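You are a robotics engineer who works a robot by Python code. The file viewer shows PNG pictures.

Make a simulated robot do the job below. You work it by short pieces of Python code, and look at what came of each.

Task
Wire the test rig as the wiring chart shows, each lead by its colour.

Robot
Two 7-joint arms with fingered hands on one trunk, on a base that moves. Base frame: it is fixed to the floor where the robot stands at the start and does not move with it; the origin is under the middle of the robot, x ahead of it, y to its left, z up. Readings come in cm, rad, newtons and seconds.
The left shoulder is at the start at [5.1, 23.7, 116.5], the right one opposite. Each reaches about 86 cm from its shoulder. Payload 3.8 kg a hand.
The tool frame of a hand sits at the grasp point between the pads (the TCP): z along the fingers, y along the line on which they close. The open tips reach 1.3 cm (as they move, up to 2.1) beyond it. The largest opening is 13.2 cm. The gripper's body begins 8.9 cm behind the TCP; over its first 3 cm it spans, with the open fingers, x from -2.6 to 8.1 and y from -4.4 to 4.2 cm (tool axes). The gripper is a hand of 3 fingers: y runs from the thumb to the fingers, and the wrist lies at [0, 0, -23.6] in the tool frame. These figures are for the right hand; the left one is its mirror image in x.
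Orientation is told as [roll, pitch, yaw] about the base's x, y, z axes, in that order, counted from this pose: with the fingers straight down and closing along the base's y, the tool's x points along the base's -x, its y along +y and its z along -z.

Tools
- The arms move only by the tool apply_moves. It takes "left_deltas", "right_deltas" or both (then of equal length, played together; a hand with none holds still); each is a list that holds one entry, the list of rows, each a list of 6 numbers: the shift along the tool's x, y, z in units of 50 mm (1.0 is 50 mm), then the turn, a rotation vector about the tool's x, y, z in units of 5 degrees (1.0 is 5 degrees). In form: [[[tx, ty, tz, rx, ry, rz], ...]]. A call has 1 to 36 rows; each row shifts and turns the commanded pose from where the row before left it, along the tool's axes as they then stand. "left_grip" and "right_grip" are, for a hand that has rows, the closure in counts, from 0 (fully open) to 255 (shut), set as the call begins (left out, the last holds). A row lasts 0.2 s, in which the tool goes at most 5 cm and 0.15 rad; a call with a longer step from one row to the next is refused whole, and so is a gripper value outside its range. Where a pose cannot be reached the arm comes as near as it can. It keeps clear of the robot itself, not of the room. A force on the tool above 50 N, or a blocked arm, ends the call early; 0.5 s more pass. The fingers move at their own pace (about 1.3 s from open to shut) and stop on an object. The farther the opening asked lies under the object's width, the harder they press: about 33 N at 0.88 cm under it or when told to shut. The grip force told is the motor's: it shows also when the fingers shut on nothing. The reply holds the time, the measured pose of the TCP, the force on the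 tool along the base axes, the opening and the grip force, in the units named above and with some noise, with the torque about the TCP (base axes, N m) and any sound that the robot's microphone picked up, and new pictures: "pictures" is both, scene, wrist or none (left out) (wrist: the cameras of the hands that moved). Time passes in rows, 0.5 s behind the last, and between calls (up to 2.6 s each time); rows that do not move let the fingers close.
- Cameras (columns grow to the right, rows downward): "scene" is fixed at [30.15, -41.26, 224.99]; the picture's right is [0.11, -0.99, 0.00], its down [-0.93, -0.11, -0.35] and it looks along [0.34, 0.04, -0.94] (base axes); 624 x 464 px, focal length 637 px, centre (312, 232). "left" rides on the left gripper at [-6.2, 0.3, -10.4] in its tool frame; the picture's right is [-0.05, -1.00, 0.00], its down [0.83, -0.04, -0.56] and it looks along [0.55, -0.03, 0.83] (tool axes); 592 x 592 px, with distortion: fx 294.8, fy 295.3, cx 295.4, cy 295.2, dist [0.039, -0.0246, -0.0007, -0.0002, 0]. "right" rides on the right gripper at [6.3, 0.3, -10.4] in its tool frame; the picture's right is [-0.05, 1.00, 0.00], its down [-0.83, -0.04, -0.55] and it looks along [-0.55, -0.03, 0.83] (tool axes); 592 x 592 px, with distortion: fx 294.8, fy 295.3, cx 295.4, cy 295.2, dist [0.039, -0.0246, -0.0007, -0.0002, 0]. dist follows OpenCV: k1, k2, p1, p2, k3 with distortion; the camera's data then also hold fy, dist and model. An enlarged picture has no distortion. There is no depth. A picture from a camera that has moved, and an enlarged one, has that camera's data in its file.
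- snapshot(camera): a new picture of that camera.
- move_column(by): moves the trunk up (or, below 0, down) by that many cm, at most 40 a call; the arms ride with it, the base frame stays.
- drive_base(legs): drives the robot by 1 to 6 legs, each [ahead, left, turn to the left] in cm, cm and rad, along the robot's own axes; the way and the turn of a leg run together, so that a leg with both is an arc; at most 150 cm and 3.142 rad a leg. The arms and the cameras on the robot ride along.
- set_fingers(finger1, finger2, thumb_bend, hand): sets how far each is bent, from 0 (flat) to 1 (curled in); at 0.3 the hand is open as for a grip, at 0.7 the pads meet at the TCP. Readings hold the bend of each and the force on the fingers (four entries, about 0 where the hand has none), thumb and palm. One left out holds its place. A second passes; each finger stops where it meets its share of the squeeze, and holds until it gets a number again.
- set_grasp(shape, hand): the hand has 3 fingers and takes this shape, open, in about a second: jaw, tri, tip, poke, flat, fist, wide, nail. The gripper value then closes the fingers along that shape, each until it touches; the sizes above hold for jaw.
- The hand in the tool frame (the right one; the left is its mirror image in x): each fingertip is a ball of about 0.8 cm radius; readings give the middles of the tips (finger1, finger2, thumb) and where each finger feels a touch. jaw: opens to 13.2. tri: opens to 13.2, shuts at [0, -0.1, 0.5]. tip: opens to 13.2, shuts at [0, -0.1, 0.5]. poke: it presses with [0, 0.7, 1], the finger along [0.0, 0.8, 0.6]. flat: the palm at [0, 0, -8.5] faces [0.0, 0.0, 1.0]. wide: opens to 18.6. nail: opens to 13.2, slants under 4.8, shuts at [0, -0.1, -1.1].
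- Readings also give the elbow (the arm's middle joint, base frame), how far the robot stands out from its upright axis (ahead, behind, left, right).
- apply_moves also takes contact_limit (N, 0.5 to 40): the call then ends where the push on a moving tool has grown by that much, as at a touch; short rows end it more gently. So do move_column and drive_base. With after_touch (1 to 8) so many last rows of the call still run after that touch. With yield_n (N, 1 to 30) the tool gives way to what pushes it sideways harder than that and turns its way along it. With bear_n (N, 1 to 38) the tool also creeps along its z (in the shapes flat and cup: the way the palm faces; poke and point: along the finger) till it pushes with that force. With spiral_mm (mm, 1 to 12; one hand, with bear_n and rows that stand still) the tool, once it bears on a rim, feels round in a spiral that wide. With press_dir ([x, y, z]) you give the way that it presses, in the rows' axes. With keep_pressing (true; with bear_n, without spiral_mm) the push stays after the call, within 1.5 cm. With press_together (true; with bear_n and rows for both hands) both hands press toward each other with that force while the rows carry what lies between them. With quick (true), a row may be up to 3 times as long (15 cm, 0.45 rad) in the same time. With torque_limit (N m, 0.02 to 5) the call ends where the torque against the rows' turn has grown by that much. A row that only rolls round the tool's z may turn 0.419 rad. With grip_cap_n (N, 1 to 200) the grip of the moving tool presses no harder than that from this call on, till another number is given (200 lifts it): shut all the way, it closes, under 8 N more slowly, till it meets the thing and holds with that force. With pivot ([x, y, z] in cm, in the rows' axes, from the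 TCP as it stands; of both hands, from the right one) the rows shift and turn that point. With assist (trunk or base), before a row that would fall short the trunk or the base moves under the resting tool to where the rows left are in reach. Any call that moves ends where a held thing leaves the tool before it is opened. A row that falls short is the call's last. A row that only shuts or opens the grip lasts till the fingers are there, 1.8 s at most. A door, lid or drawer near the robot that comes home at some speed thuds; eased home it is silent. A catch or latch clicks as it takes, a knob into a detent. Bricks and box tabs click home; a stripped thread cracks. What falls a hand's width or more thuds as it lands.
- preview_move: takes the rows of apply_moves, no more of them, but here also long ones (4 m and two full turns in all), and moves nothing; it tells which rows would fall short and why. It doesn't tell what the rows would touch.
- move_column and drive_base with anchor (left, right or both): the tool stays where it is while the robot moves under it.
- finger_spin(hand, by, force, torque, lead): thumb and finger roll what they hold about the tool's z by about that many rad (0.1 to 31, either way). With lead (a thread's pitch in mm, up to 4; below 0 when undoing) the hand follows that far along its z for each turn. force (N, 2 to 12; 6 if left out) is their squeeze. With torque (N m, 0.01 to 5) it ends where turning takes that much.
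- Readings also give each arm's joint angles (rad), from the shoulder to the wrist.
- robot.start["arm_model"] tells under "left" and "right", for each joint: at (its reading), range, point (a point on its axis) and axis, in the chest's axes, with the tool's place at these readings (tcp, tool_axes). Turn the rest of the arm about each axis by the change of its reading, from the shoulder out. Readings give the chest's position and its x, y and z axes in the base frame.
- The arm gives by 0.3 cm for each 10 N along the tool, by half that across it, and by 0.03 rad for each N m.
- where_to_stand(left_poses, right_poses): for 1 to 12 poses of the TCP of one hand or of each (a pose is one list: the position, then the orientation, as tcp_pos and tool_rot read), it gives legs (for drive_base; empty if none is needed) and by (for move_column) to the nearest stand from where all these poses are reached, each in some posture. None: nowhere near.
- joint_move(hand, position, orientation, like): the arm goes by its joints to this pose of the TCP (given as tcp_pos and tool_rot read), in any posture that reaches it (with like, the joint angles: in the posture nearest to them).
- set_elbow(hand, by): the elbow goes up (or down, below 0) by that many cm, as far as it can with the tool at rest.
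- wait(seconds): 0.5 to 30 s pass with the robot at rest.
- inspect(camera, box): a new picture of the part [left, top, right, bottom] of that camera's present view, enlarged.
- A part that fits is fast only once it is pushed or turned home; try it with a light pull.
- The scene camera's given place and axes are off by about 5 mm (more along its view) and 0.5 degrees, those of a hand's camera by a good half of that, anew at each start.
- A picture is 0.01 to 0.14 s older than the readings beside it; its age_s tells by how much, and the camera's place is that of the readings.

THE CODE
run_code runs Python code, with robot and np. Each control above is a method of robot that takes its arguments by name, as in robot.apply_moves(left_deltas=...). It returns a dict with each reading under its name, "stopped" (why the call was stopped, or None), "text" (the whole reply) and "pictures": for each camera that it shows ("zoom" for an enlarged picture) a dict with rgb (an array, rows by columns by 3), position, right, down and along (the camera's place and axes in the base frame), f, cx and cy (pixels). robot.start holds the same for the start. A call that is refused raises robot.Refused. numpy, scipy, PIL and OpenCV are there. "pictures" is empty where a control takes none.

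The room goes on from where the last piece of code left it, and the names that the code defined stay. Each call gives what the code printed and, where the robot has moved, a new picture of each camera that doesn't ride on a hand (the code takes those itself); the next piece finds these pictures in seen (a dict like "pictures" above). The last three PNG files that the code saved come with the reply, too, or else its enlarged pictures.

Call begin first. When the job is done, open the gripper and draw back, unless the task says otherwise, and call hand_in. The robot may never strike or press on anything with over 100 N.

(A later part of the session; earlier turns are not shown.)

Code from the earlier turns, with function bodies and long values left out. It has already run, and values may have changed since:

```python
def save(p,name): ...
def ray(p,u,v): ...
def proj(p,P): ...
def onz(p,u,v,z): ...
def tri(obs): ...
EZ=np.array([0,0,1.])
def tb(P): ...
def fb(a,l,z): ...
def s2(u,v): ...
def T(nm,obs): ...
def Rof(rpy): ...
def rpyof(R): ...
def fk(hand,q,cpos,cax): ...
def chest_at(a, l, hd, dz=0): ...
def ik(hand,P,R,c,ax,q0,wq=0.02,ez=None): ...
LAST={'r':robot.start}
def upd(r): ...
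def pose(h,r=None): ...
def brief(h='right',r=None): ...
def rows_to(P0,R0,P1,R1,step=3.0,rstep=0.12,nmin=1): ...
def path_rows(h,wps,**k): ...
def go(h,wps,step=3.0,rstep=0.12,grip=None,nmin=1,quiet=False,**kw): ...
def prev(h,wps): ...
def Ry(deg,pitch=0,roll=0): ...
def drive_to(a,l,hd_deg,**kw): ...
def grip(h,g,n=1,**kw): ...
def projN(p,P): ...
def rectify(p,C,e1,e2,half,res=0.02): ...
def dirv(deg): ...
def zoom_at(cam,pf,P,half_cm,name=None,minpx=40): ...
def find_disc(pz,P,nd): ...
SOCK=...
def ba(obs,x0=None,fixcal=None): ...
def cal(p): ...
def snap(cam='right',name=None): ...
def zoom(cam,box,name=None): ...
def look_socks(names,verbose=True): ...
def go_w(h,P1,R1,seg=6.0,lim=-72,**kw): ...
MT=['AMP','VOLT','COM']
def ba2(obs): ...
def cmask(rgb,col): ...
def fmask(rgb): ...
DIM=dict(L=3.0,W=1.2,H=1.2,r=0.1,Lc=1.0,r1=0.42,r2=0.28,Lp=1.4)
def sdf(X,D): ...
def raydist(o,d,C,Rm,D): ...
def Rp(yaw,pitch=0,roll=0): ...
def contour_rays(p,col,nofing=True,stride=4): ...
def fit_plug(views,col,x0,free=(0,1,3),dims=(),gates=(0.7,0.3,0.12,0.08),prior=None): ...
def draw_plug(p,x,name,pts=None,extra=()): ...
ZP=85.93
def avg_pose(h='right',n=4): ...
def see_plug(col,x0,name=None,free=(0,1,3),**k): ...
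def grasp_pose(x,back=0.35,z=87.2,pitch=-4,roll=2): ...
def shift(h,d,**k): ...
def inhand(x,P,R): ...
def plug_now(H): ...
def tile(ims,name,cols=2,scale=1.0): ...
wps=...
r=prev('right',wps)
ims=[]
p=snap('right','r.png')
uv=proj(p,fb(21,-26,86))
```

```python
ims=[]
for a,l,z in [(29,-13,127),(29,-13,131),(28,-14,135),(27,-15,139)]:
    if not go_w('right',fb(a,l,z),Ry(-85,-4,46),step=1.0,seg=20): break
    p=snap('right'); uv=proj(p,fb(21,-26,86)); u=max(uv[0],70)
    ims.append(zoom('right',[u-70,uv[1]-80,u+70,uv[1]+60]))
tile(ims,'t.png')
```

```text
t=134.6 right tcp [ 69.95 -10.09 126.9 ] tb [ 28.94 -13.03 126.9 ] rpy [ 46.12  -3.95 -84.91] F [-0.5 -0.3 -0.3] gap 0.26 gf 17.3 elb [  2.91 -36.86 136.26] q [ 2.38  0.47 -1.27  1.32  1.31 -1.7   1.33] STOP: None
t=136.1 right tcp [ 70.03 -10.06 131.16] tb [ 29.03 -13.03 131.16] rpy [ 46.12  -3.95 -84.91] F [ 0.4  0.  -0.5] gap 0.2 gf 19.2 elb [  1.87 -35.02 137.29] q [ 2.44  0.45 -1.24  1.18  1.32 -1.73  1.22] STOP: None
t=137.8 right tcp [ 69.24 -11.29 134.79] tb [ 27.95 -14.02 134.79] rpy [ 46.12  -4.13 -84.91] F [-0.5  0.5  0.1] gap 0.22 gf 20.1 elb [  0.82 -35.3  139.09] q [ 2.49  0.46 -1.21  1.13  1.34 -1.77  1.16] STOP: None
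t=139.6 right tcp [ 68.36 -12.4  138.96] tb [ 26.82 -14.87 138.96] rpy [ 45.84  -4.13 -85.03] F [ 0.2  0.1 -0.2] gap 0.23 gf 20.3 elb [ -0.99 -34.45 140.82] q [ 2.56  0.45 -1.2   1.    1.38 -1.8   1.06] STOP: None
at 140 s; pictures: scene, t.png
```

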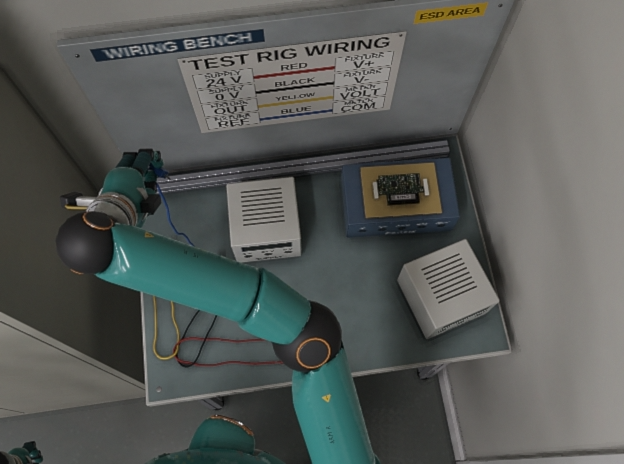

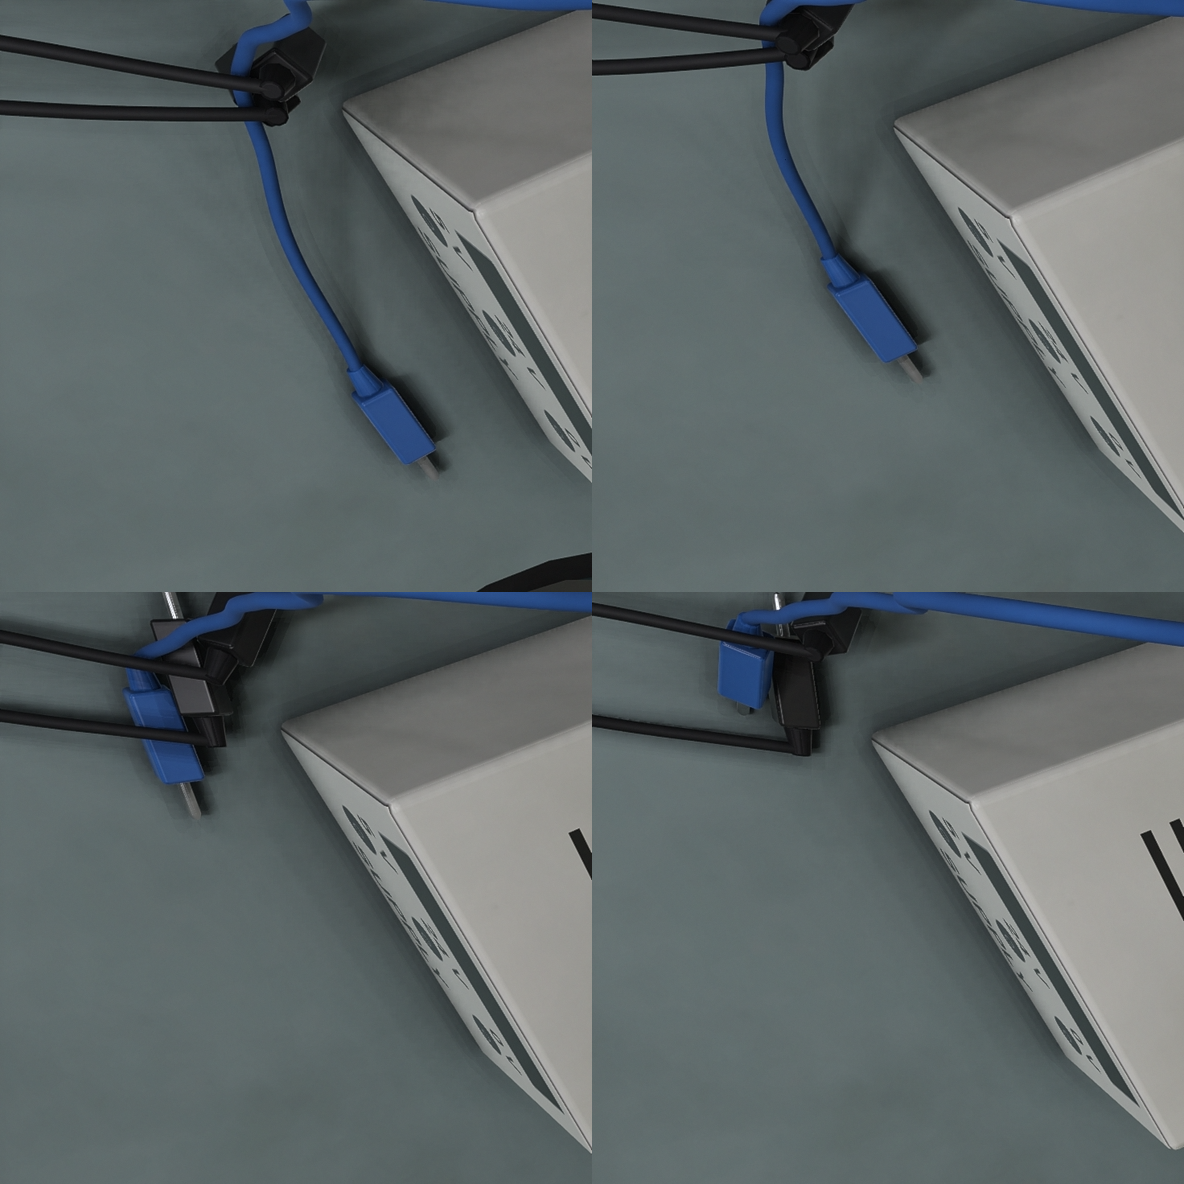

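```python
p=snap('right','r.png'); zoom('right',[235,215,355,335],'z0.png'); r=LAST['r']
print(r['right_fingertips'],r['right_finger forces'],r.get('right_touch'))
uv=proj(p,fb(24,-19,87));print(uv); u=max(uv[0],50); zoom('right',[u-50,uv[1]-50,u+50,uv[1]+50],'z1.png');
```

```text
[[1.26, -0.03, 0.13], [-1.23, 1.18, 0.62], [0.03, -0.62, 0.2]] [0.0, 15.3, 0.0, 0.0, 18.1, 0.0] [None, [-0.92, 0.95, 0.44], [-0.04, -0.22, 0.35]]
[ 17.1  172.15]
at 141 s; pictures: r.png, z0.png, z1.png
```

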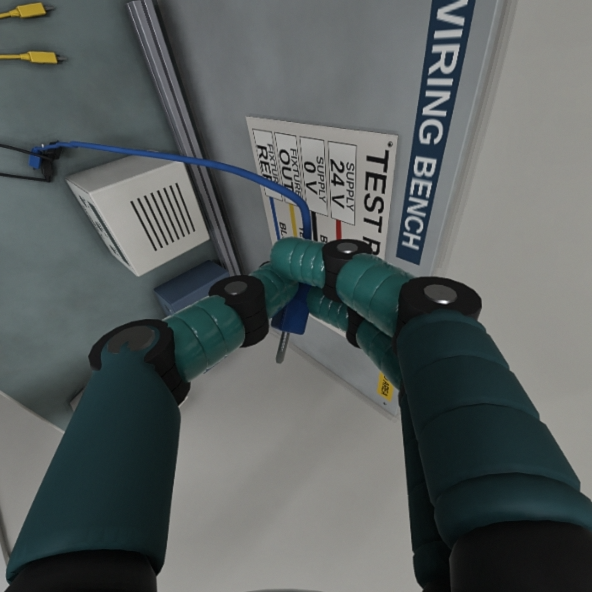

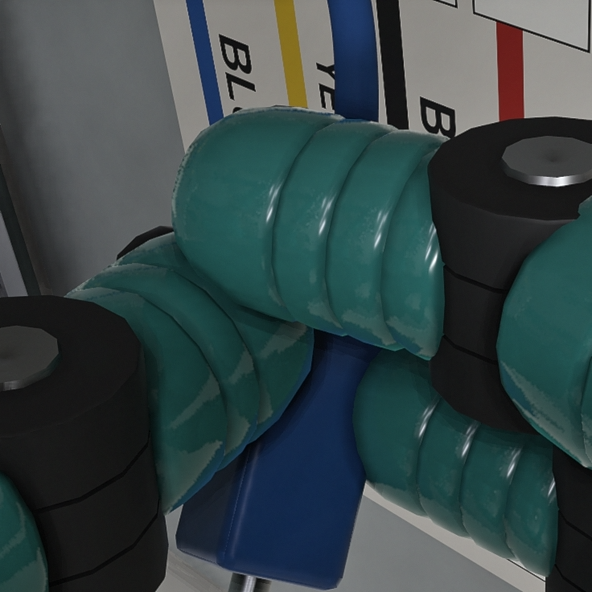

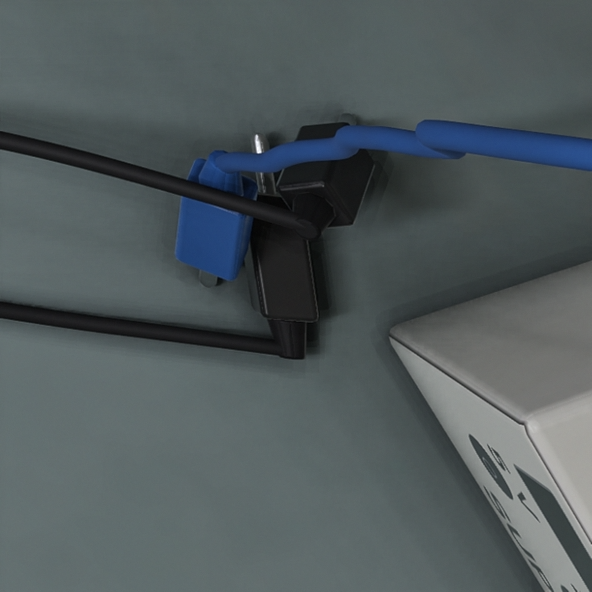

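```python
r=go('right',[(fb(26,-15,146),Ry(-85,-4,50))],step=1.5)
p=snap('right'); uv=proj(p,fb(24,-19,88)); u=max(uv[0],60); zoom('right',[u-60,uv[1]-60,u+60,uv[1]+60],'z1.png')
zoom('right',[235,235,355,355],'z0.png'); print(r['right_fingertips'],r['right_finger forces'],r.get('right_touch'))
```

```text
t=142.5 right tcp [ 67.83 -12.87 146.17] tb [ 26.19 -15.19 146.17] rpy [ 49.96  -3.95 -85.49] F [0.6 0.3 0. ] gap 0.23 gf 20.5 elb [ -3.72 -30.96 143.13] q [ 2.68  0.38 -1.19  0.73  1.32 -1.8   0.88] STOP: None
[[1.26, -0.03, 0.13], [-1.23, 1.18, 0.62], [0.03, -0.62, 0.2]] [0.0, 15.2, 0.1, 0.0, 19.1, 0.0] [None, [-0.91, 0.78, 0.5], [-0.06, -0.2, 0.25]]
at 143 s; pictures: scene, z1.png, z0.png
```

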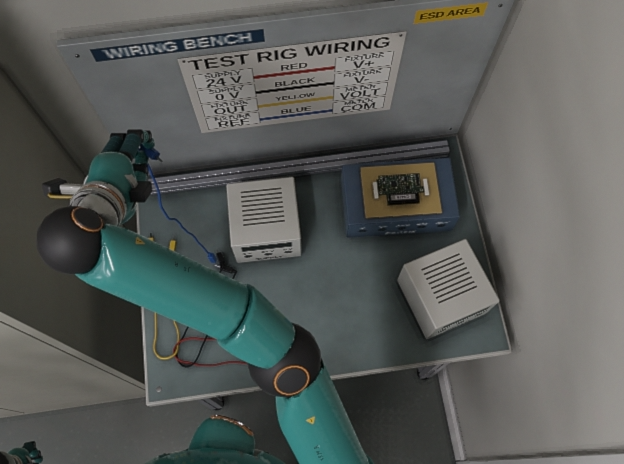

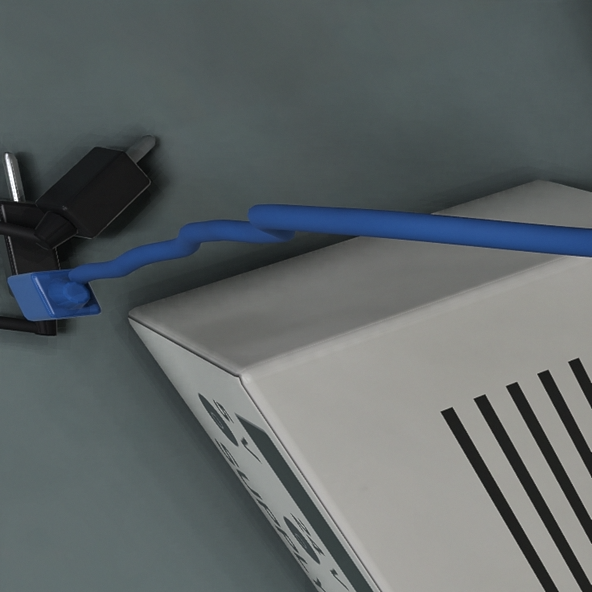

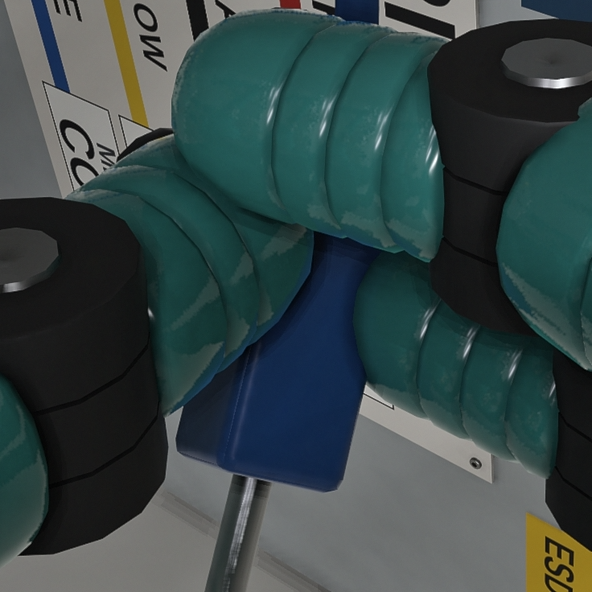

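```python
def Rz_(z): return Ry(-85,-2,float(np.interp(z,[100,116,124,146],[0,18,32,50])))
pts=[(20,-22,145.5),(19,-36,145),(20,-51,143),(20,-52,140)]
wps=[(fb(*q),Rz_(q[2])) for q in pts]
pts2=[(20,-46,134),(20,-38,127),(20,-32,121),(17,-29,115),(14,-32,109),(14,-38,102),(14,-44,95),(14,-48,89.5)]
wps2=[(fb(*q),Rz_(q[2])) for q in pts2]
r=prev('right',wps+wps2)
if 'short' not in r['text']:
    r=go('right',wps,step=1.8)
    if not r['stopped']:
        r=go('right',wps2,step=2.0)
    print(r['right_finger forces'])
    p=snap('right','r.png')
```

```text
every row is in reach
right fingertips at the last pose, as now bent (base frame): [[64.4, -46.3, 89.2], [65.8, -48.6, 88.8], [63.8, -47.5, 89.0]]
t=151.5 right tcp [ 71.58 -49.87 139.6 ] tb [ 20.46 -51.93 139.6 ] rpy [ 44.98  -1.66 -84.8 ] F [-0.2  0.1 -0.1] gap 0.19 gf 20.1 elb [-11.97 -62.35 135.34] q [ 2.38  1.44 -1.13  1.55  1.56 -1.76  0.67] STOP: None
t=160.0 right tcp [ 64.39 -47.94  89.48] tb [ 13.99 -48.25  89.48] rpy [ -0.06  -2.18 -84.86] F [0.5 0.1 0.2] gap 0.19 gf 19.6 elb [ -7.59 -65.94 120.87] q [ 1.61  1.4  -1.47  1.98  1.6  -1.33  0.99] STOP: None
[0.0, 15.7, 0.0, 0.0, 19.0, 0.0]
at 160 s; pictures: scene, r.png
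```

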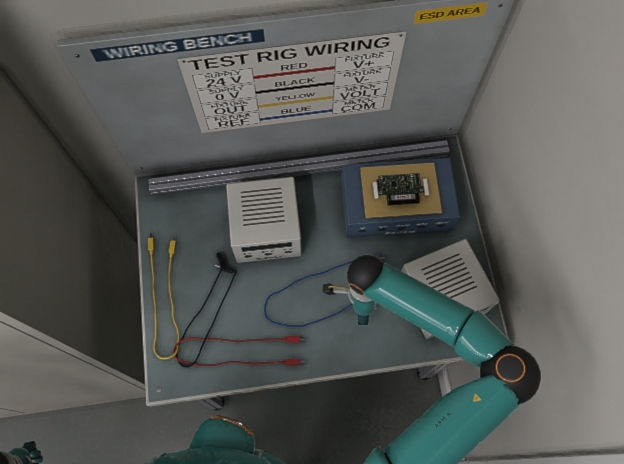

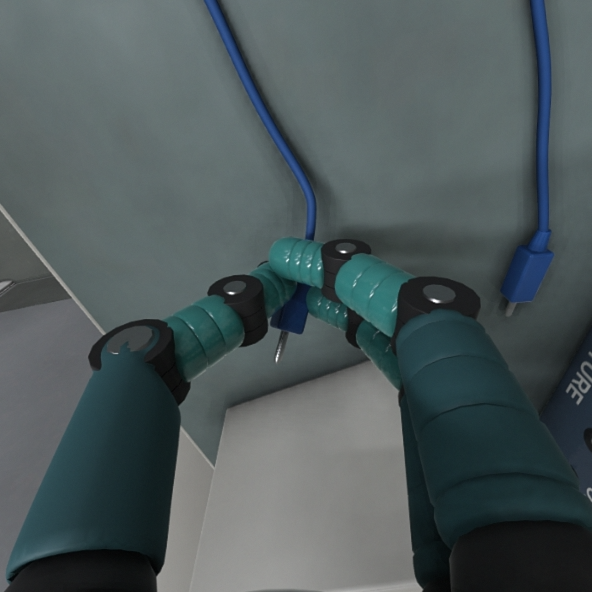

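```python
shift('right',[0,0,-2.0],step=1.0,quiet=True)
r=shift('right',[0,0,-1.0],step=0.1,contact_limit=2.0)
grip('right',195,n=2)
shift('right',[0,0,4],step=1.0)
p=snap('right','r.png')
```

```text
t=162.5 right tcp [ 64.22 -48.02  87.52] tb [ 13.81 -48.28  87.52] rpy [  0.06  -2.29 -84.86] F [ 0.9 -1.2  1.8] gap 0.2 gf 20.4 elb [ -7.43 -65.98 120.33] q [ 1.57  1.37 -1.5   1.97  1.56 -1.28  0.99] STOP: stopped in row 5 (right hand): the force on the tool changed by as much as was asked; the commanded pose now lies on the row's line, as far along as the tool got
grip 195 gap 3.09 gf 0.0 tips [[1.2, 2.28, 0.46], [-1.16, 2.4, 0.52], [0.03, -2.39, 0.37]] bend [0.61, 0.6, 0.6] ff [0.0, 0.0, 0.1, 0.0, 0.1, 0.0] None
t=165.2 right tcp [ 64.45 -47.97  91.51] tb [ 14.04 -48.29  91.51] rpy [  0.06  -2.29 -84.86] F [ 0.1 -0.3  0. ] gap 3.1 gf 0.1 elb [ -8.12 -66.08 121.97] q [ 1.63  1.41 -1.46  1.98  1.63 -1.36  0.98] STOP: None
at 165 s; pictures: scene, r.png
```

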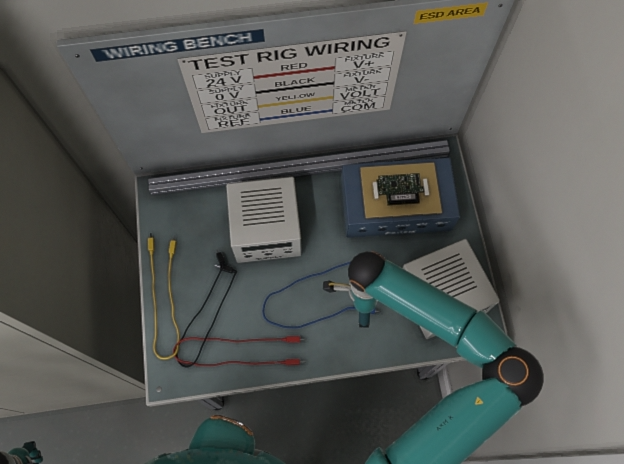

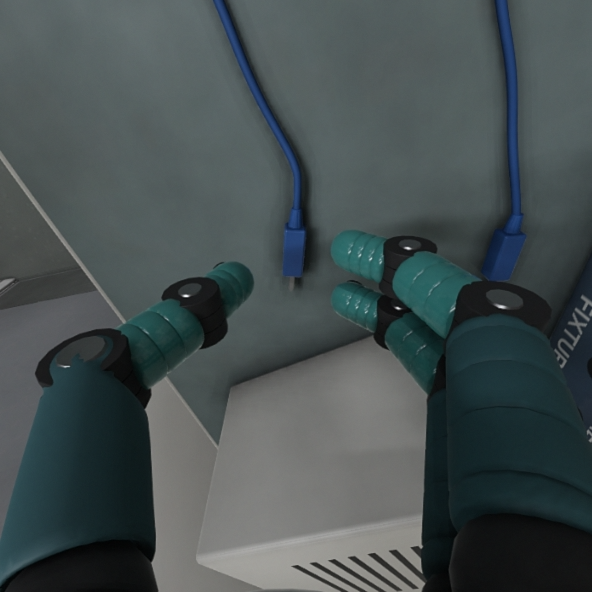

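```python
def approach(col,x0,back=0.08,pitch=-4,roll=2,g=203,zh=89.5,zp=ZP):
    x=np.array(x0,float)
    P,R=grasp_pose(x,back,zh,pitch,roll); go('right',[(P,R)],grip=g,step=1.5,quiet=True); upd(robot.wait(seconds=0.5))
    x,pz=see_plug(col,x,'z0.png')
    P,R=grasp_pose(x,back,87.3,pitch,roll); go('right',[(P,R)],step=1.0,quiet=True,contact_limit=3); 
    r=shift('right',[0,0,-1.1],step=0.1,contact_limit=2.0); print(r.get('right_touch'),r['right_finger forces'])
    x,pz=see_plug(col,x,'z1.png'); P,R=pose('right'); c=R.T@(x[:3]-P)
    print('in tool',c,'yaw off',x[3]-np.degrees(rpyof(R)[2]))
    return x
def close_lift(col,x,back=0.08,cap=12,lift=3.4):
    P,R=pose('right'); c=R.T@(x[:3]-P); e=np.array([c[0]+back-0.02,c[1]+0.03,0]); d=R@e; d[2]=0.06
    shift('right',d,quiet=True)
    r=grip('right',255,n=1,grip_cap_n=cap); print(r.get('right_touch'),r['right_wrist_force'])
    x,pz=see_plug(col,x,'z0.png'); P,R=pose('right'); H=inhand(x,P,R); print('held',H['c'],'yaw off',x[3]-np.degrees(rpyof(R)[2]))
    r=shift('right',[0,0,lift],step=0.8); print(r['right_finger forces'],r['right_fingertips'])
    x,pz=see_plug(col,plug_now(H),'z1.png'); P,R=pose('right'); H=inhand(x,P,R); print('held',H['c'],'yaw off',x[3]-np.degrees(rpyof(R)[2]))
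    return H
C=onz(p,294,252,ZP+0.3); C[2]=ZP
b1,pz=see_plug('blue',list(C)+[-88,0,0])
b1=approach('blue',b1)
```

```text
plug [ 64.45 -49.34  85.93 -91.64   0.     0.  ] tb [ 13.7  -49.62  85.93] rms 0.013 [198]
plug [ 64.54 -49.4   85.93 -91.62   0.     0.  ] tb [ 13.77 -49.69  85.93] rms 0.015 [195]
t=170.1 right tcp [ 64.45 -49.21  86.65] tb [ 13.73 -49.49  86.65] rpy [  2.01  -4.35 -91.9 ] F [-0.9 -0.4 -0.1] gap 2.71 gf 0.1 elb [ -7.74 -66.36 119.98] q [ 1.54  1.38 -1.5   1.98  1.5  -1.29  1.13] STOP: stopped in row 8 (right hand): the force on the tool changed by as much as was asked; the commanded pose now lies on the row's line, as far along as the tool got
[None, None, [0.53, -2.52, 1.55]] [0.0, 0.1, 0.0, 0.0, 0.5, 0.1]
plug [ 64.46 -49.26  85.93 -91.69   0.     0.  ] tb [ 13.72 -49.54  85.93] rms 0.015 [186]
in tool [ 0.   -0.02  0.72] yaw off 0.21461834090619902
at 170 s; pictures: scene, z0.png, z1.png
```

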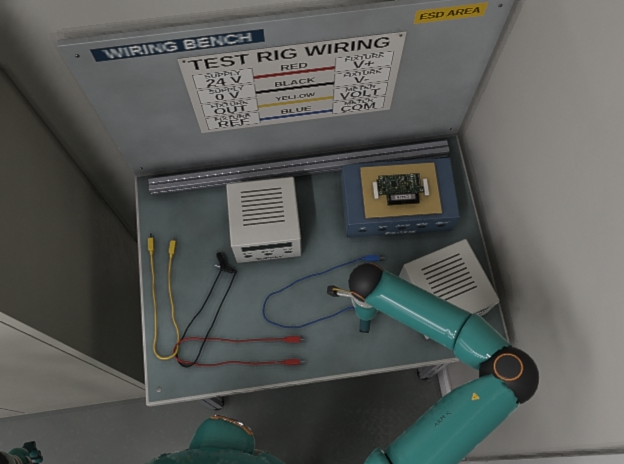

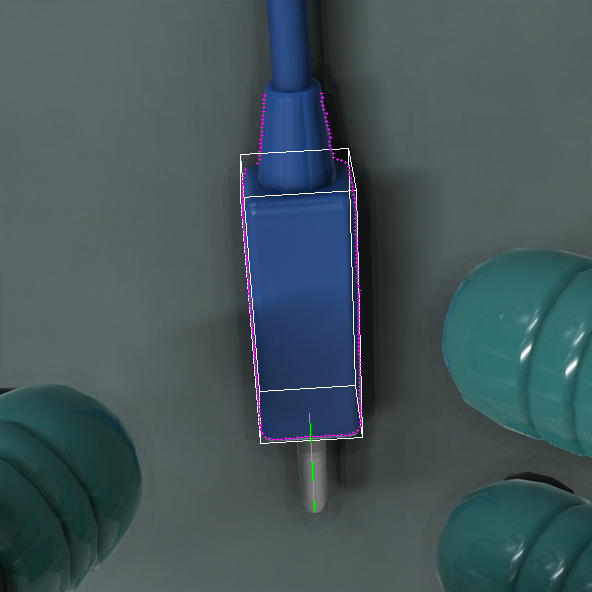

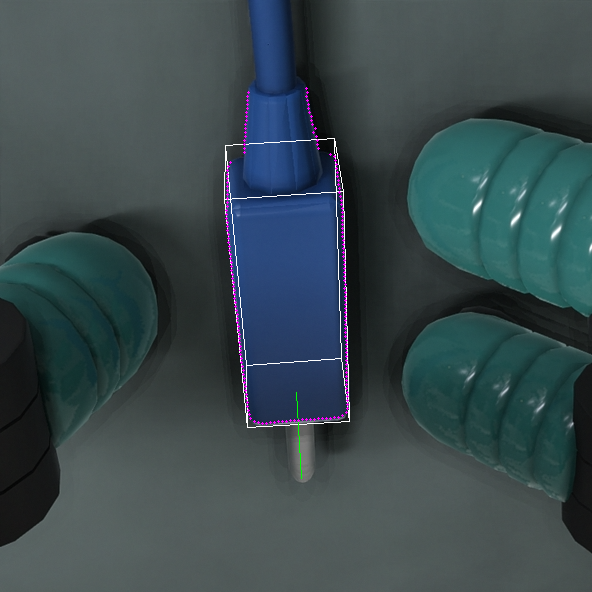

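```python
def touches(n=6):
    T=[];F=[];W=[]
    for i in range(n):
        r=upd(robot.wait(seconds=0.5)); T.append([t if t is not None else [np.nan]*3 for t in r.get('right_touch',[None]*3)][:3]); F.append(r['right_fingertips']); W.append(r['right_wrist_force'])
    print('tips',np.mean(F,0).round(2).tolist(),'touch',np.nanmean(T,0).round(2).tolist(),'F',np.mean(W,0),r['right_finger forces'],'gap',r['right_finger_gap'])
touches(4)
P,R=pose('right'); c=R.T@(b1[:3]-P); d=R@np.array([c[0]+0.04,c[1]+0.03,0]); d[2]=0
shift('right',d,quiet=True)
r=grip('right',255,n=1,grip_cap_n=12)
touches(6); brief()
x,pz=see_plug('blue',b1,'z0.png'); P,R=pose('right'); H=inhand(x,P,R); print(H['c'])
```

```text
code37:6: RuntimeWarning: Mean of empty slice
  print('tips',np.mean(F,0).round(2).tolist(),'touch',np.nanmean(T,0).round(2).tolist(),'F',np.mean(W,0),r['right_finger forces'],'gap',r['right_finger_gap'])
tips [[1.23, 2.12, 0.55], [-1.16, 2.15, 0.48], [-0.04, -2.36, 0.35]] touch [[nan, nan, nan], [nan, nan, nan], [0.48, -2.51, 1.46]] F [0.03 0.33 0.43] [0.1, 0.0, 0.0, 0.0, 0.4, 0.0] gap 2.71
grip 255 gap 0.87 gf 11.9 tips [[1.22, 1.32, 0.54], [-1.17, 1.04, 0.53], [0.0, -1.33, 0.42]] bend [0.67, 0.68, 0.67] ff [2.9, 3.7, 0.1, 0.0, 6.5, 0.1] None
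tips [[1.16, 1.21, 0.53], [-1.17, 1.04, 0.53], [0.0, -1.33, 0.42]] touch [[1.16, 0.6, 0.49], [-1.09, 0.5, 0.49], [0.01, -0.59, 0.36]] F [-0.2   0.27 -0.15] [4.7, 5.5, 0.1, 0.0, 10.4, 0.0] gap 0.84
t=177.1 right tcp [ 64.47 -49.22  86.63] tb [ 13.75 -49.51  86.63] rpy [  2.01  -4.35 -91.9 ] F [-1.   0.3 -0.2] gap 0.84 gf 11.6 elb [ -7.74 -66.36 119.98] q [ 1.54  1.38 -1.5   1.98  1.5  -1.29  1.13] STOP: None
plug [ 64.37 -49.32  85.93 -93.65   0.     0.  ] tb [ 13.62 -49.58  85.93] rms 0.019 [114]
[-0.05 -0.12  0.7 ]
at 177 s; pictures: scene, z0.png
```

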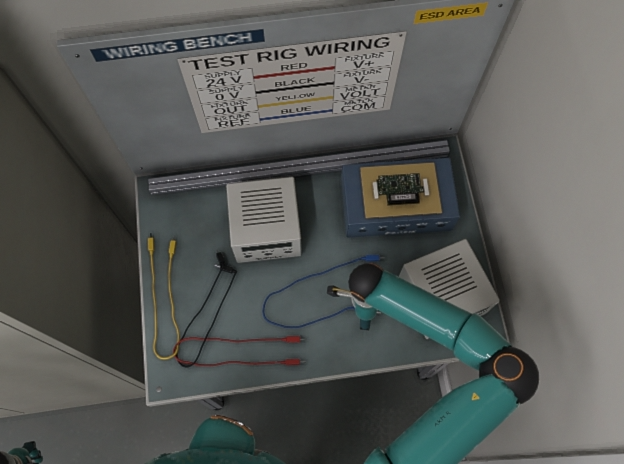

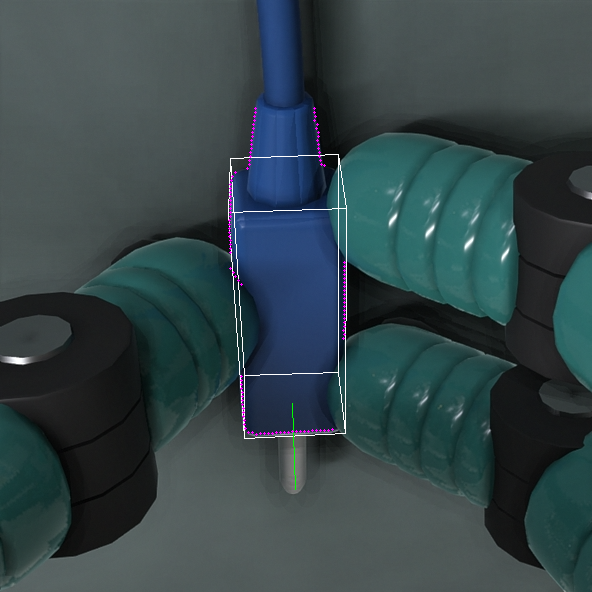

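```python
r=shift('right',[0,0,3.4],step=0.8); touches(2)
def refit(col,H,name=None,**k):
    x,pz=see_plug(col,plug_now(H),name,**k); P,R=pose('right'); H=inhand(x,P,R); print('held',H['c'],'axis',H['R'][:,0]); return H
H=refit('blue',H,'z0.png')
go('right',[(fb(12,-50,101),Ry(-70,-4,2))],step=2)
drive_to(-33,-9,8)
go_w('right',fb(-1,-58,100),Ry(-20,-4,2),step=2,seg=9)
H=refit('blue',H,'z1.png'); touches(1)
```

```text
t=178.5 right tcp [ 64.41 -49.11  90.1 ] tb [ 13.72 -49.38  90.1 ] rpy [  2.01  -4.35 -91.9 ] F [0.9 0.8 0. ] gap 0.89 gf 11.7 elb [ -8.29 -66.52 121.52] q [ 1.59  1.41 -1.45  2.    1.56 -1.36  1.12] STOP: None
tips [[1.16, 1.21, 0.53], [-1.17, 1.04, 0.53], [0.0, -1.33, 0.42]] touch [[1.18, 0.59, 0.43], [-1.15, 0.52, 0.46], [-0.04, -0.6, 0.43]] F [-0.05 -0.05  0.3 ] [5.3, 5.5, 0.0, 0.0, 10.8, 0.0] gap 0.89
plug [ 64.34 -49.32  89.38 -93.25   0.     0.  ] tb [ 13.59 -49.57  89.38] rms 0.021 [120]
held [-0.19 -0.11  0.71] axis [-1.   -0.03  0.08]
t=181.1 right tcp [ 62.71 -50.37 100.75] tb [ 11.75 -50.17 100.75] rpy [  2.23  -3.72 -69.79] F [ 1.  -0.4 -0.8] gap 0.88 gf 11.6 elb [-12.27 -67.47 125.02] q [ 1.72  1.56 -1.31  2.07  1.75 -1.53  0.68] STOP: None
base [-33.5  -9.6   0. ] 7.563042895726867 None
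t=182.5 right tcp [ 54.51 -48.14 100.93] tb [  4.38 -45.94 100.93] rpy [  2.18  -3.84 -70.02] F [-0.8  0.9  0. ] gap 0.88 gf 12.1 elb [-19.82 -63.1  125.16] q [ 1.72  1.56 -1.31  2.06  1.75 -1.53  0.68] STOP: None
t=182.5 left tcp [14.79 22.56 71.95] tb [-16.16  32.51  71.95] rpy [ -0.06   0.06 108.  ] F [0.  0.4 0.1] gap 2.87 gf 0.0 elb [-19.74  44.77 122.85] q [ 0.67  1.89 -1.72  2.36 -2.64  0.53  1.45] STOP: None
t=185.2 right tcp [ 52.44 -61.07  99.9 ] tb [ -0.89 -57.93  99.9 ] rpy [  2.41  -4.13 -19.71] F [ 0.   0.5 -1.5] gap 0.88 gf 12.4 elb [-31.78 -64.7  126.73] q [ 1.55  1.94 -1.31  2.04  1.82 -1.36 -0.64] STOP: None
plug [ 52.64 -61.19  99.2  -21.66   0.24   0.39] tb [ -0.72 -58.09  99.2 ] rms 0.014 [117]
held [-0.18 -0.07  0.71] axis [-1.   -0.04  0.07]
tips [[1.16, 1.21, 0.53], [-1.17, 1.04, 0.53], [0.0, -1.33, 0.42]] touch [[1.22, 0.62, 0.44], [-1.11, 0.52, 0.54], [0.0, -0.63, 0.37]] F [ 0.5 -0.5  0.1] [5.3, 5.5, 0.0, 0.0, 10.7, 0.0] gap 0.88
at 186 s; pictures: scene, z0.png, z1.png
```

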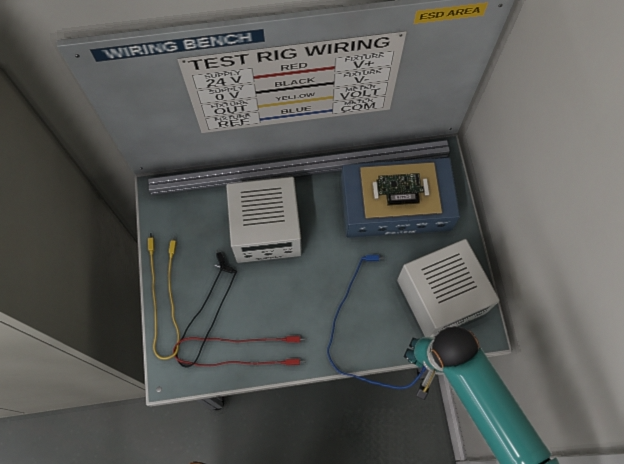

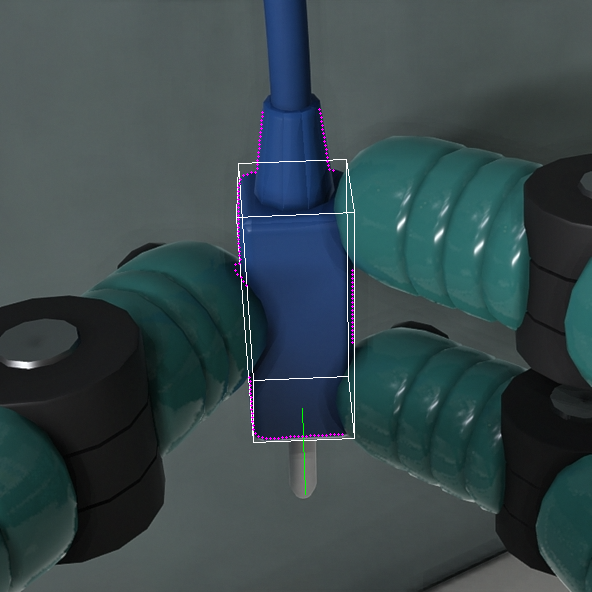

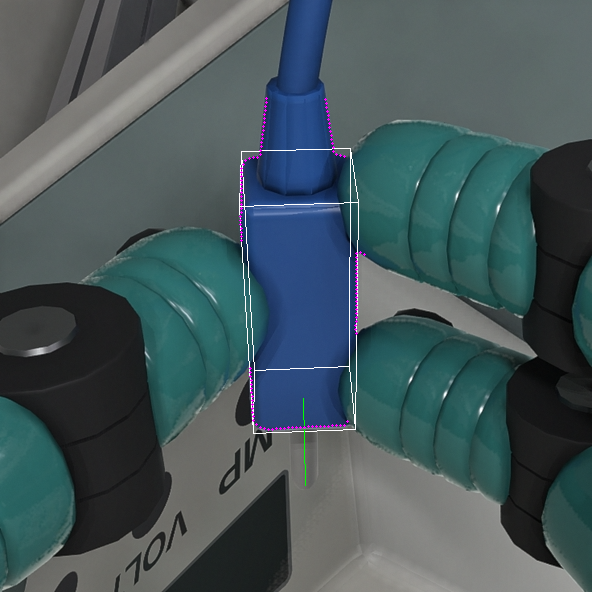

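```python
TIP=DIM['L']/2+DIM['Lp']
def ins_pose(H,nm,stand,roll=0.0,dl=0,dz=0):
    S,nd=SOCK[nm]; Rpl=Rp(nd,0,roll); R=Rpl@H['R'].T
    C=S-(stand+TIP)*dirv(nd)+dl*dirv(nd+90)+dz*EZ
    return C-R@H['c'],R
def tip_err(H,nm,S=None):
    S0_,nd=SOCK[nm]; S=S0_ if S is None else S
    x=plug_now(H); T=x[:3]+Rp(*x[3:])[:,0]*TIP; d=T-S
    return np.array([d@dirv(nd),d@dirv(nd+90),d[2]]),x[3]-nd,x[4]
def view_ins(H,nm,name='z1.png',half=2.6):
    pf=snap('right'); S,nd=SOCK[nm]; x=plug_now(H); T=x[:3]+Rp(*x[3:])[:,0]*TIP
    pz=zoom_at('right',pf,(S+T)/2-0.3*dirv(nd),half)
    draw_plug(pz,x,name,extra=[S]); print('tip px',projN(pz,T),'sock px',projN(pz,S),'err',*tip_err(H,nm))
    return pz
P,R=ins_pose(H,'COM',3.0,roll=-6)
ok=go_w('right',fb(-1,-67,97),R,step=2,seg=9)
if ok: ok=go_w('right',P+[0,0,1.0],R,step=1.5,seg=5,contact_limit=4)
if ok:
    go('right',[ins_pose(H,'COM',1.5,roll=-6)],step=1,contact_limit=4); upd(robot.wait(seconds=0.5))
    H=refit('blue',H,'z0.png'); look_socks(MT); pz=view_ins(H,'COM'); save(snap(),'r.png')
```

```text
t=188.3 right tcp [ 54.39 -69.95  97.02] tb [ -1.25 -67.01  97.02] rpy [-3.9  -3.9  32.09] F [ 0.6 -0.6  0. ] gap 0.88 gf 12.2 elb [-32.65 -64.72 126.47] q [ 1.43  1.97 -1.36  1.82  1.8  -1.26 -1.8 ] STOP: None
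t=193.7 right tcp [ 60.19 -75.95  91.06] tb [  2.84 -74.28  91.06] rpy [-3.9  -4.01 32.49] F [-1.8 -0.8  0.2] gap 0.8 gf 11.9 elb [-26.85 -65.21 123.2 ] q [ 1.33  1.73 -1.44  1.41  1.84 -1.15 -2.05] STOP: None
t=195.0 right tcp [ 61.37 -75.44  89.75] tb [  4.12 -74.09  89.75] rpy [-4.07 -4.3  32.03] F [ 1.  -0.3 -0.2] gap 0.8 gf 11.4 elb [-25.45 -65.16 122.51] q [ 1.32  1.69 -1.44  1.37  1.84 -1.14 -2.04] STOP: None
plug [ 61.75 -75.41  89.07  30.36  -0.18  -6.05] tb [  4.49 -74.16  89.07] rms 0.019 [115]
held [-0.25 -0.16  0.73] axis [-1.   -0.02  0.07]
   COM [ 65.54 -73.18  89.26] d [ 0.04 -0.06  0.01] 0.91 0.007
tip px [288.84 252.61] sock px [300.94 384.37] err [-1.5  -0.1  -0.17] 0.6300558270570349 -0.1803806130940791
at 196 s; pictures: scene, z0.png, z1.png, r.png
```

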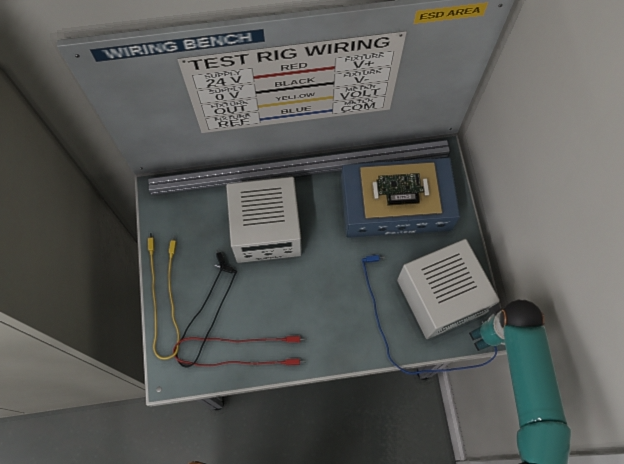

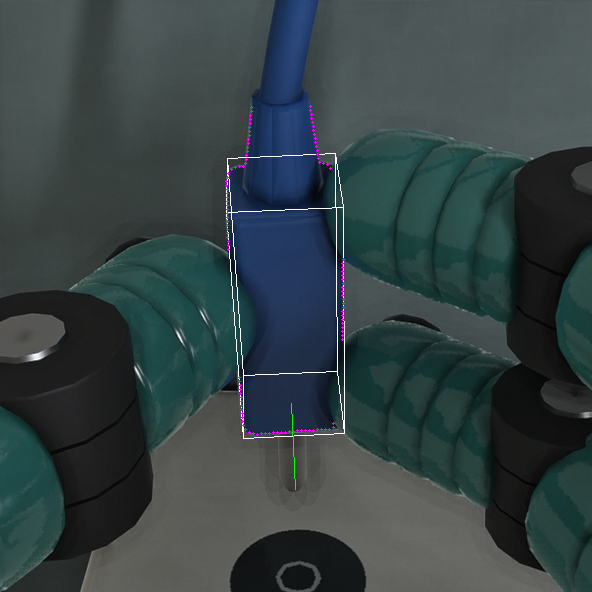

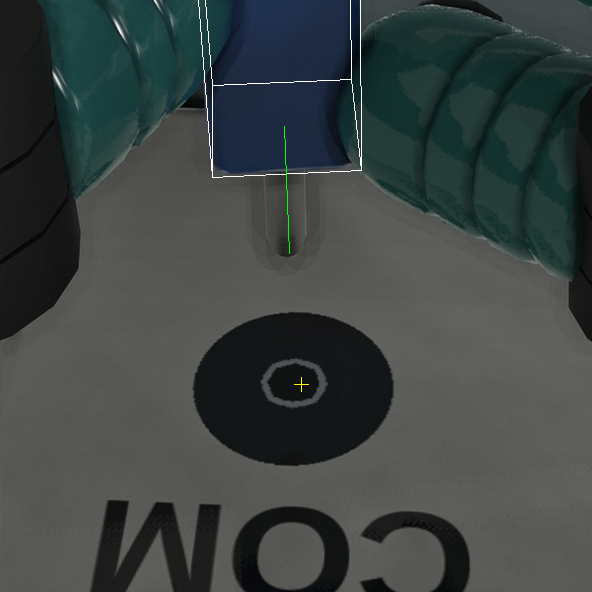

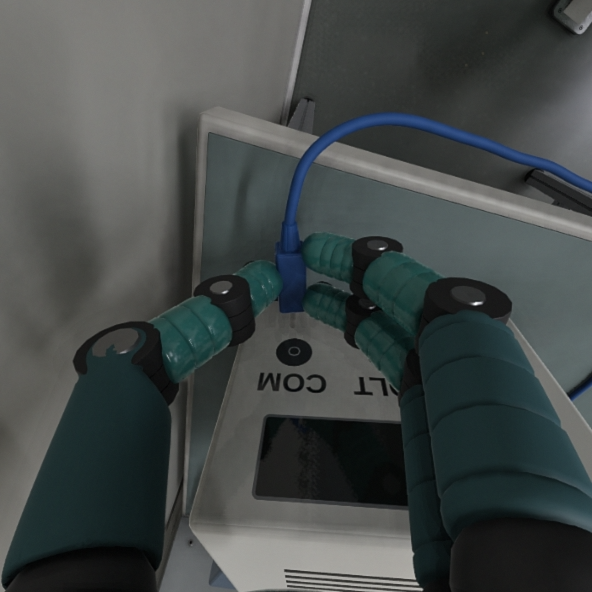

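```python
def servo(col,H,nm,stand,show=True,fix_yaw=True):
    upd(robot.wait(seconds=0.5)); H=refit(col,H,'z0.png' if show else None)
    Q=look_socks([nm]).get(nm,SOCK[nm][0]); nd=SOCK[nm][1]
    e,ey,ep=tip_err(H,nm,Q); print('err',e,round(ey,2),round(ep,2))
    d=(-stand-e[0])*dirv(nd)-e[1]*dirv(nd+90)-e[2]*EZ
    shift('right',d,step=0.5,contact_limit=3,quiet=True)
    return H,Q
def push(nm,dist,lim,step=0.05,**k):
    nd=SOCK[nm][1]; P0,_=pose('right'); F0=np.array(LAST['r']['right_wrist_force'])
    r=shift('right',dist*dirv(nd),step=step,contact_limit=lim,quiet=True,**k); P1,_=pose('right'); F=np.array(r['right_wrist_force'])
    print('moved',round((P1-P0)@dirv(nd),2),'F(n,l,z)',np.array([F@dirv(nd),F@dirv(nd+90),F[2]]),'ff',r['right_finger forces'],'gap',r['right_finger_gap'],(r['stopped'] or '')[:40],[l for l in r['text'].split('\n') if 'sound' in l or 'hear' in l or 'click' in l])
    return r
H,Q=servo('blue',H,'COM',0.6)
H,Q=servo('blue',H,'COM',0.4)
view_ins(H,'COM','z0.png')
r=push('COM',1.0,3.0); print(r.get('right_touch'))
upd(robot.wait(seconds=0.5)); view_ins(H,'COM','z1.png'); touches(2)
```

```text
plug [ 61.74 -75.41  89.09  30.37  -0.18  -6.05] tb [  4.49 -74.16  89.09] rms 0.018 [114]
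held [-0.25 -0.15  0.72] axis [-1.   -0.02  0.07]
   COM [ 65.54 -73.18  89.25] d [ 0.04 -0.06 -0.  ] 0.912 0.006
err [-1.5  -0.02 -0.15] 0.64 -0.18
plug [ 62.36 -75.02  89.33  30.26  -0.18  -6.05] tb [  5.18 -73.93  89.33] rms 0.021 [116]
held [-0.12 -0.08  0.71] axis [-1.   -0.03  0.07]
   COM [ 65.53 -73.16  89.19] d [ 0.02 -0.04 -0.06] 0.923 0.022
err [-0.77 -0.02  0.15] 0.53 -0.18
tip px [298.88 286.48] sock px [295.48 351.87] err [-0.56  0.02 -0.26] 0.5870904145782347 -0.06407875957882389
moved 0.31 F(n,l,z) [-2.1   0.16  0.7 ] ff [5.5, 5.1, 0.0, 0.0, 10.8, 0.0] gap 0.83 stopped in row 11 (right hand): the forc []
[[1.18, 0.56, 0.35], [-1.06, 0.46, 0.47], [0.01, -0.61, 0.4]]
tip px [296.49 305.45] sock px [295.6  335.36] err [-0.25  0.   -0.13] 0.5297946350651479 -0.06407875957882389
tips [[1.16, 1.21, 0.53], [-1.17, 1.04, 0.53], [0.0, -1.33, 0.42]] touch [[1.18, 0.6, 0.42], [-1.1, 0.49, 0.44], [-0.02, -0.6, 0.39]] F [-2.15 -1.15  0.3 ] [5.4, 5.1, 0.0, 0.0, 10.8, 0.1] gap 0.83
at 202 s; pictures: scene, z0.png, z1.png
```

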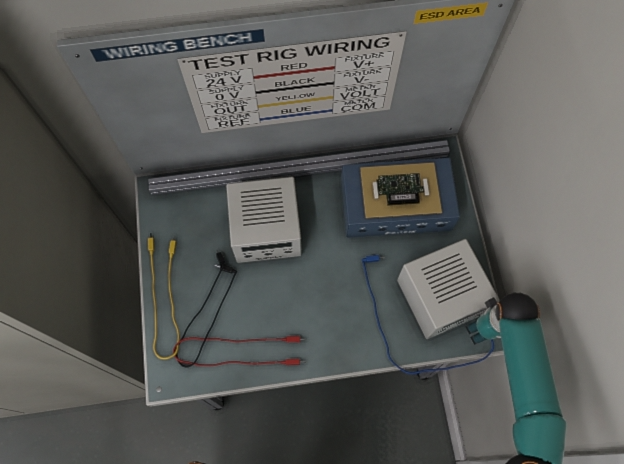

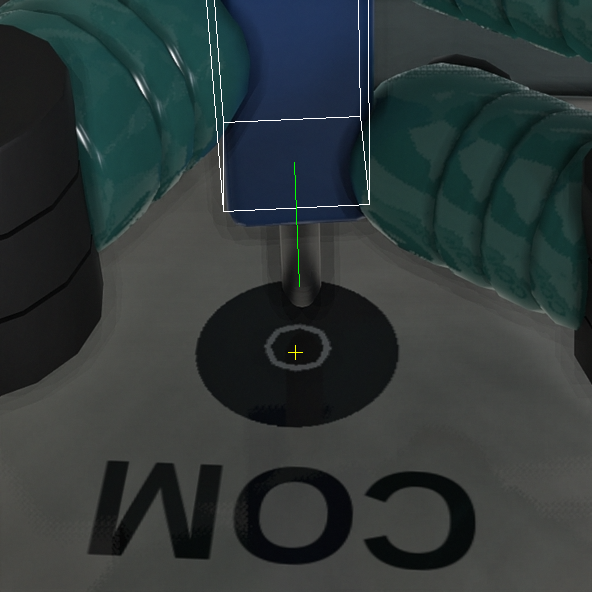

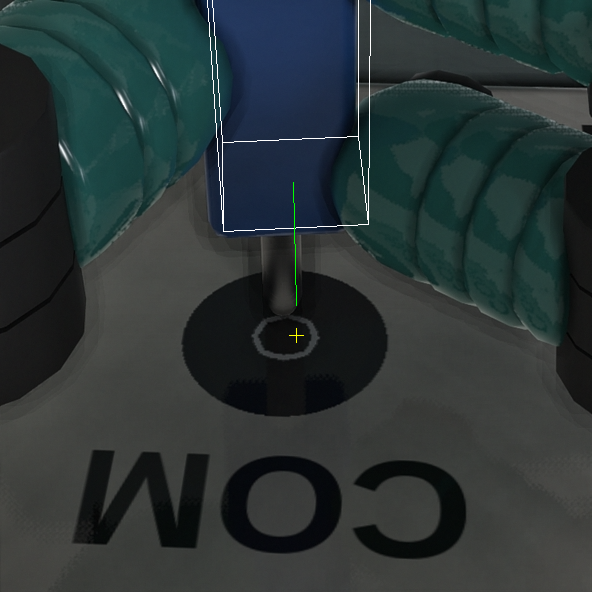

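```python
np.set_printoptions(precision=3)
for i in range(3):
    upd(robot.wait(seconds=0.5)); rs=robot.snapshot(camera='right'); pf=cal(rs['pictures']['right']); P,R=pose('right')
    print('cam in tool',R.T@(pf['raw'][0]-P),(R.T@pf['raw'][1]).T.ravel(),rs['taken'])
    if i==0: shift('right',-0.35*dirv(29.73),step=0.2,quiet=True)
    if i==1: shift('right',[0,0,0.1],step=0.2,quiet=True)
    pz=zoom('right',[245,230,345,330]); print(pz['f'],pz['cx'],pz['cy'], R.T@(pz['raw'][0]-P))
np.set_printoptions(precision=2)
```

```text
cam in tool [  6.209   0.221 -10.472] [-0.049  0.999 -0.001 -0.83  -0.041 -0.556 -0.555 -0.026  0.831] 
1748.4 298.2 385.6 [  6.503   0.325 -10.34 ]
cam in tool [  6.206   0.339 -10.379] [-0.05   0.999 -0.    -0.83  -0.042 -0.555 -0.555 -0.027  0.831] 
1748.4 298.2 385.6 [  6.172   0.347 -10.619]
cam in tool [  6.217   0.316 -10.416] [-0.052  0.999  0.    -0.83  -0.043 -0.556 -0.555 -0.029  0.831] 
1748.4 298.2 385.6 [  6.217   0.316 -10.416]
at 205 s; pictures: scene, 414_zoom.png, 418_zoom.png, 421_zoom.png
```

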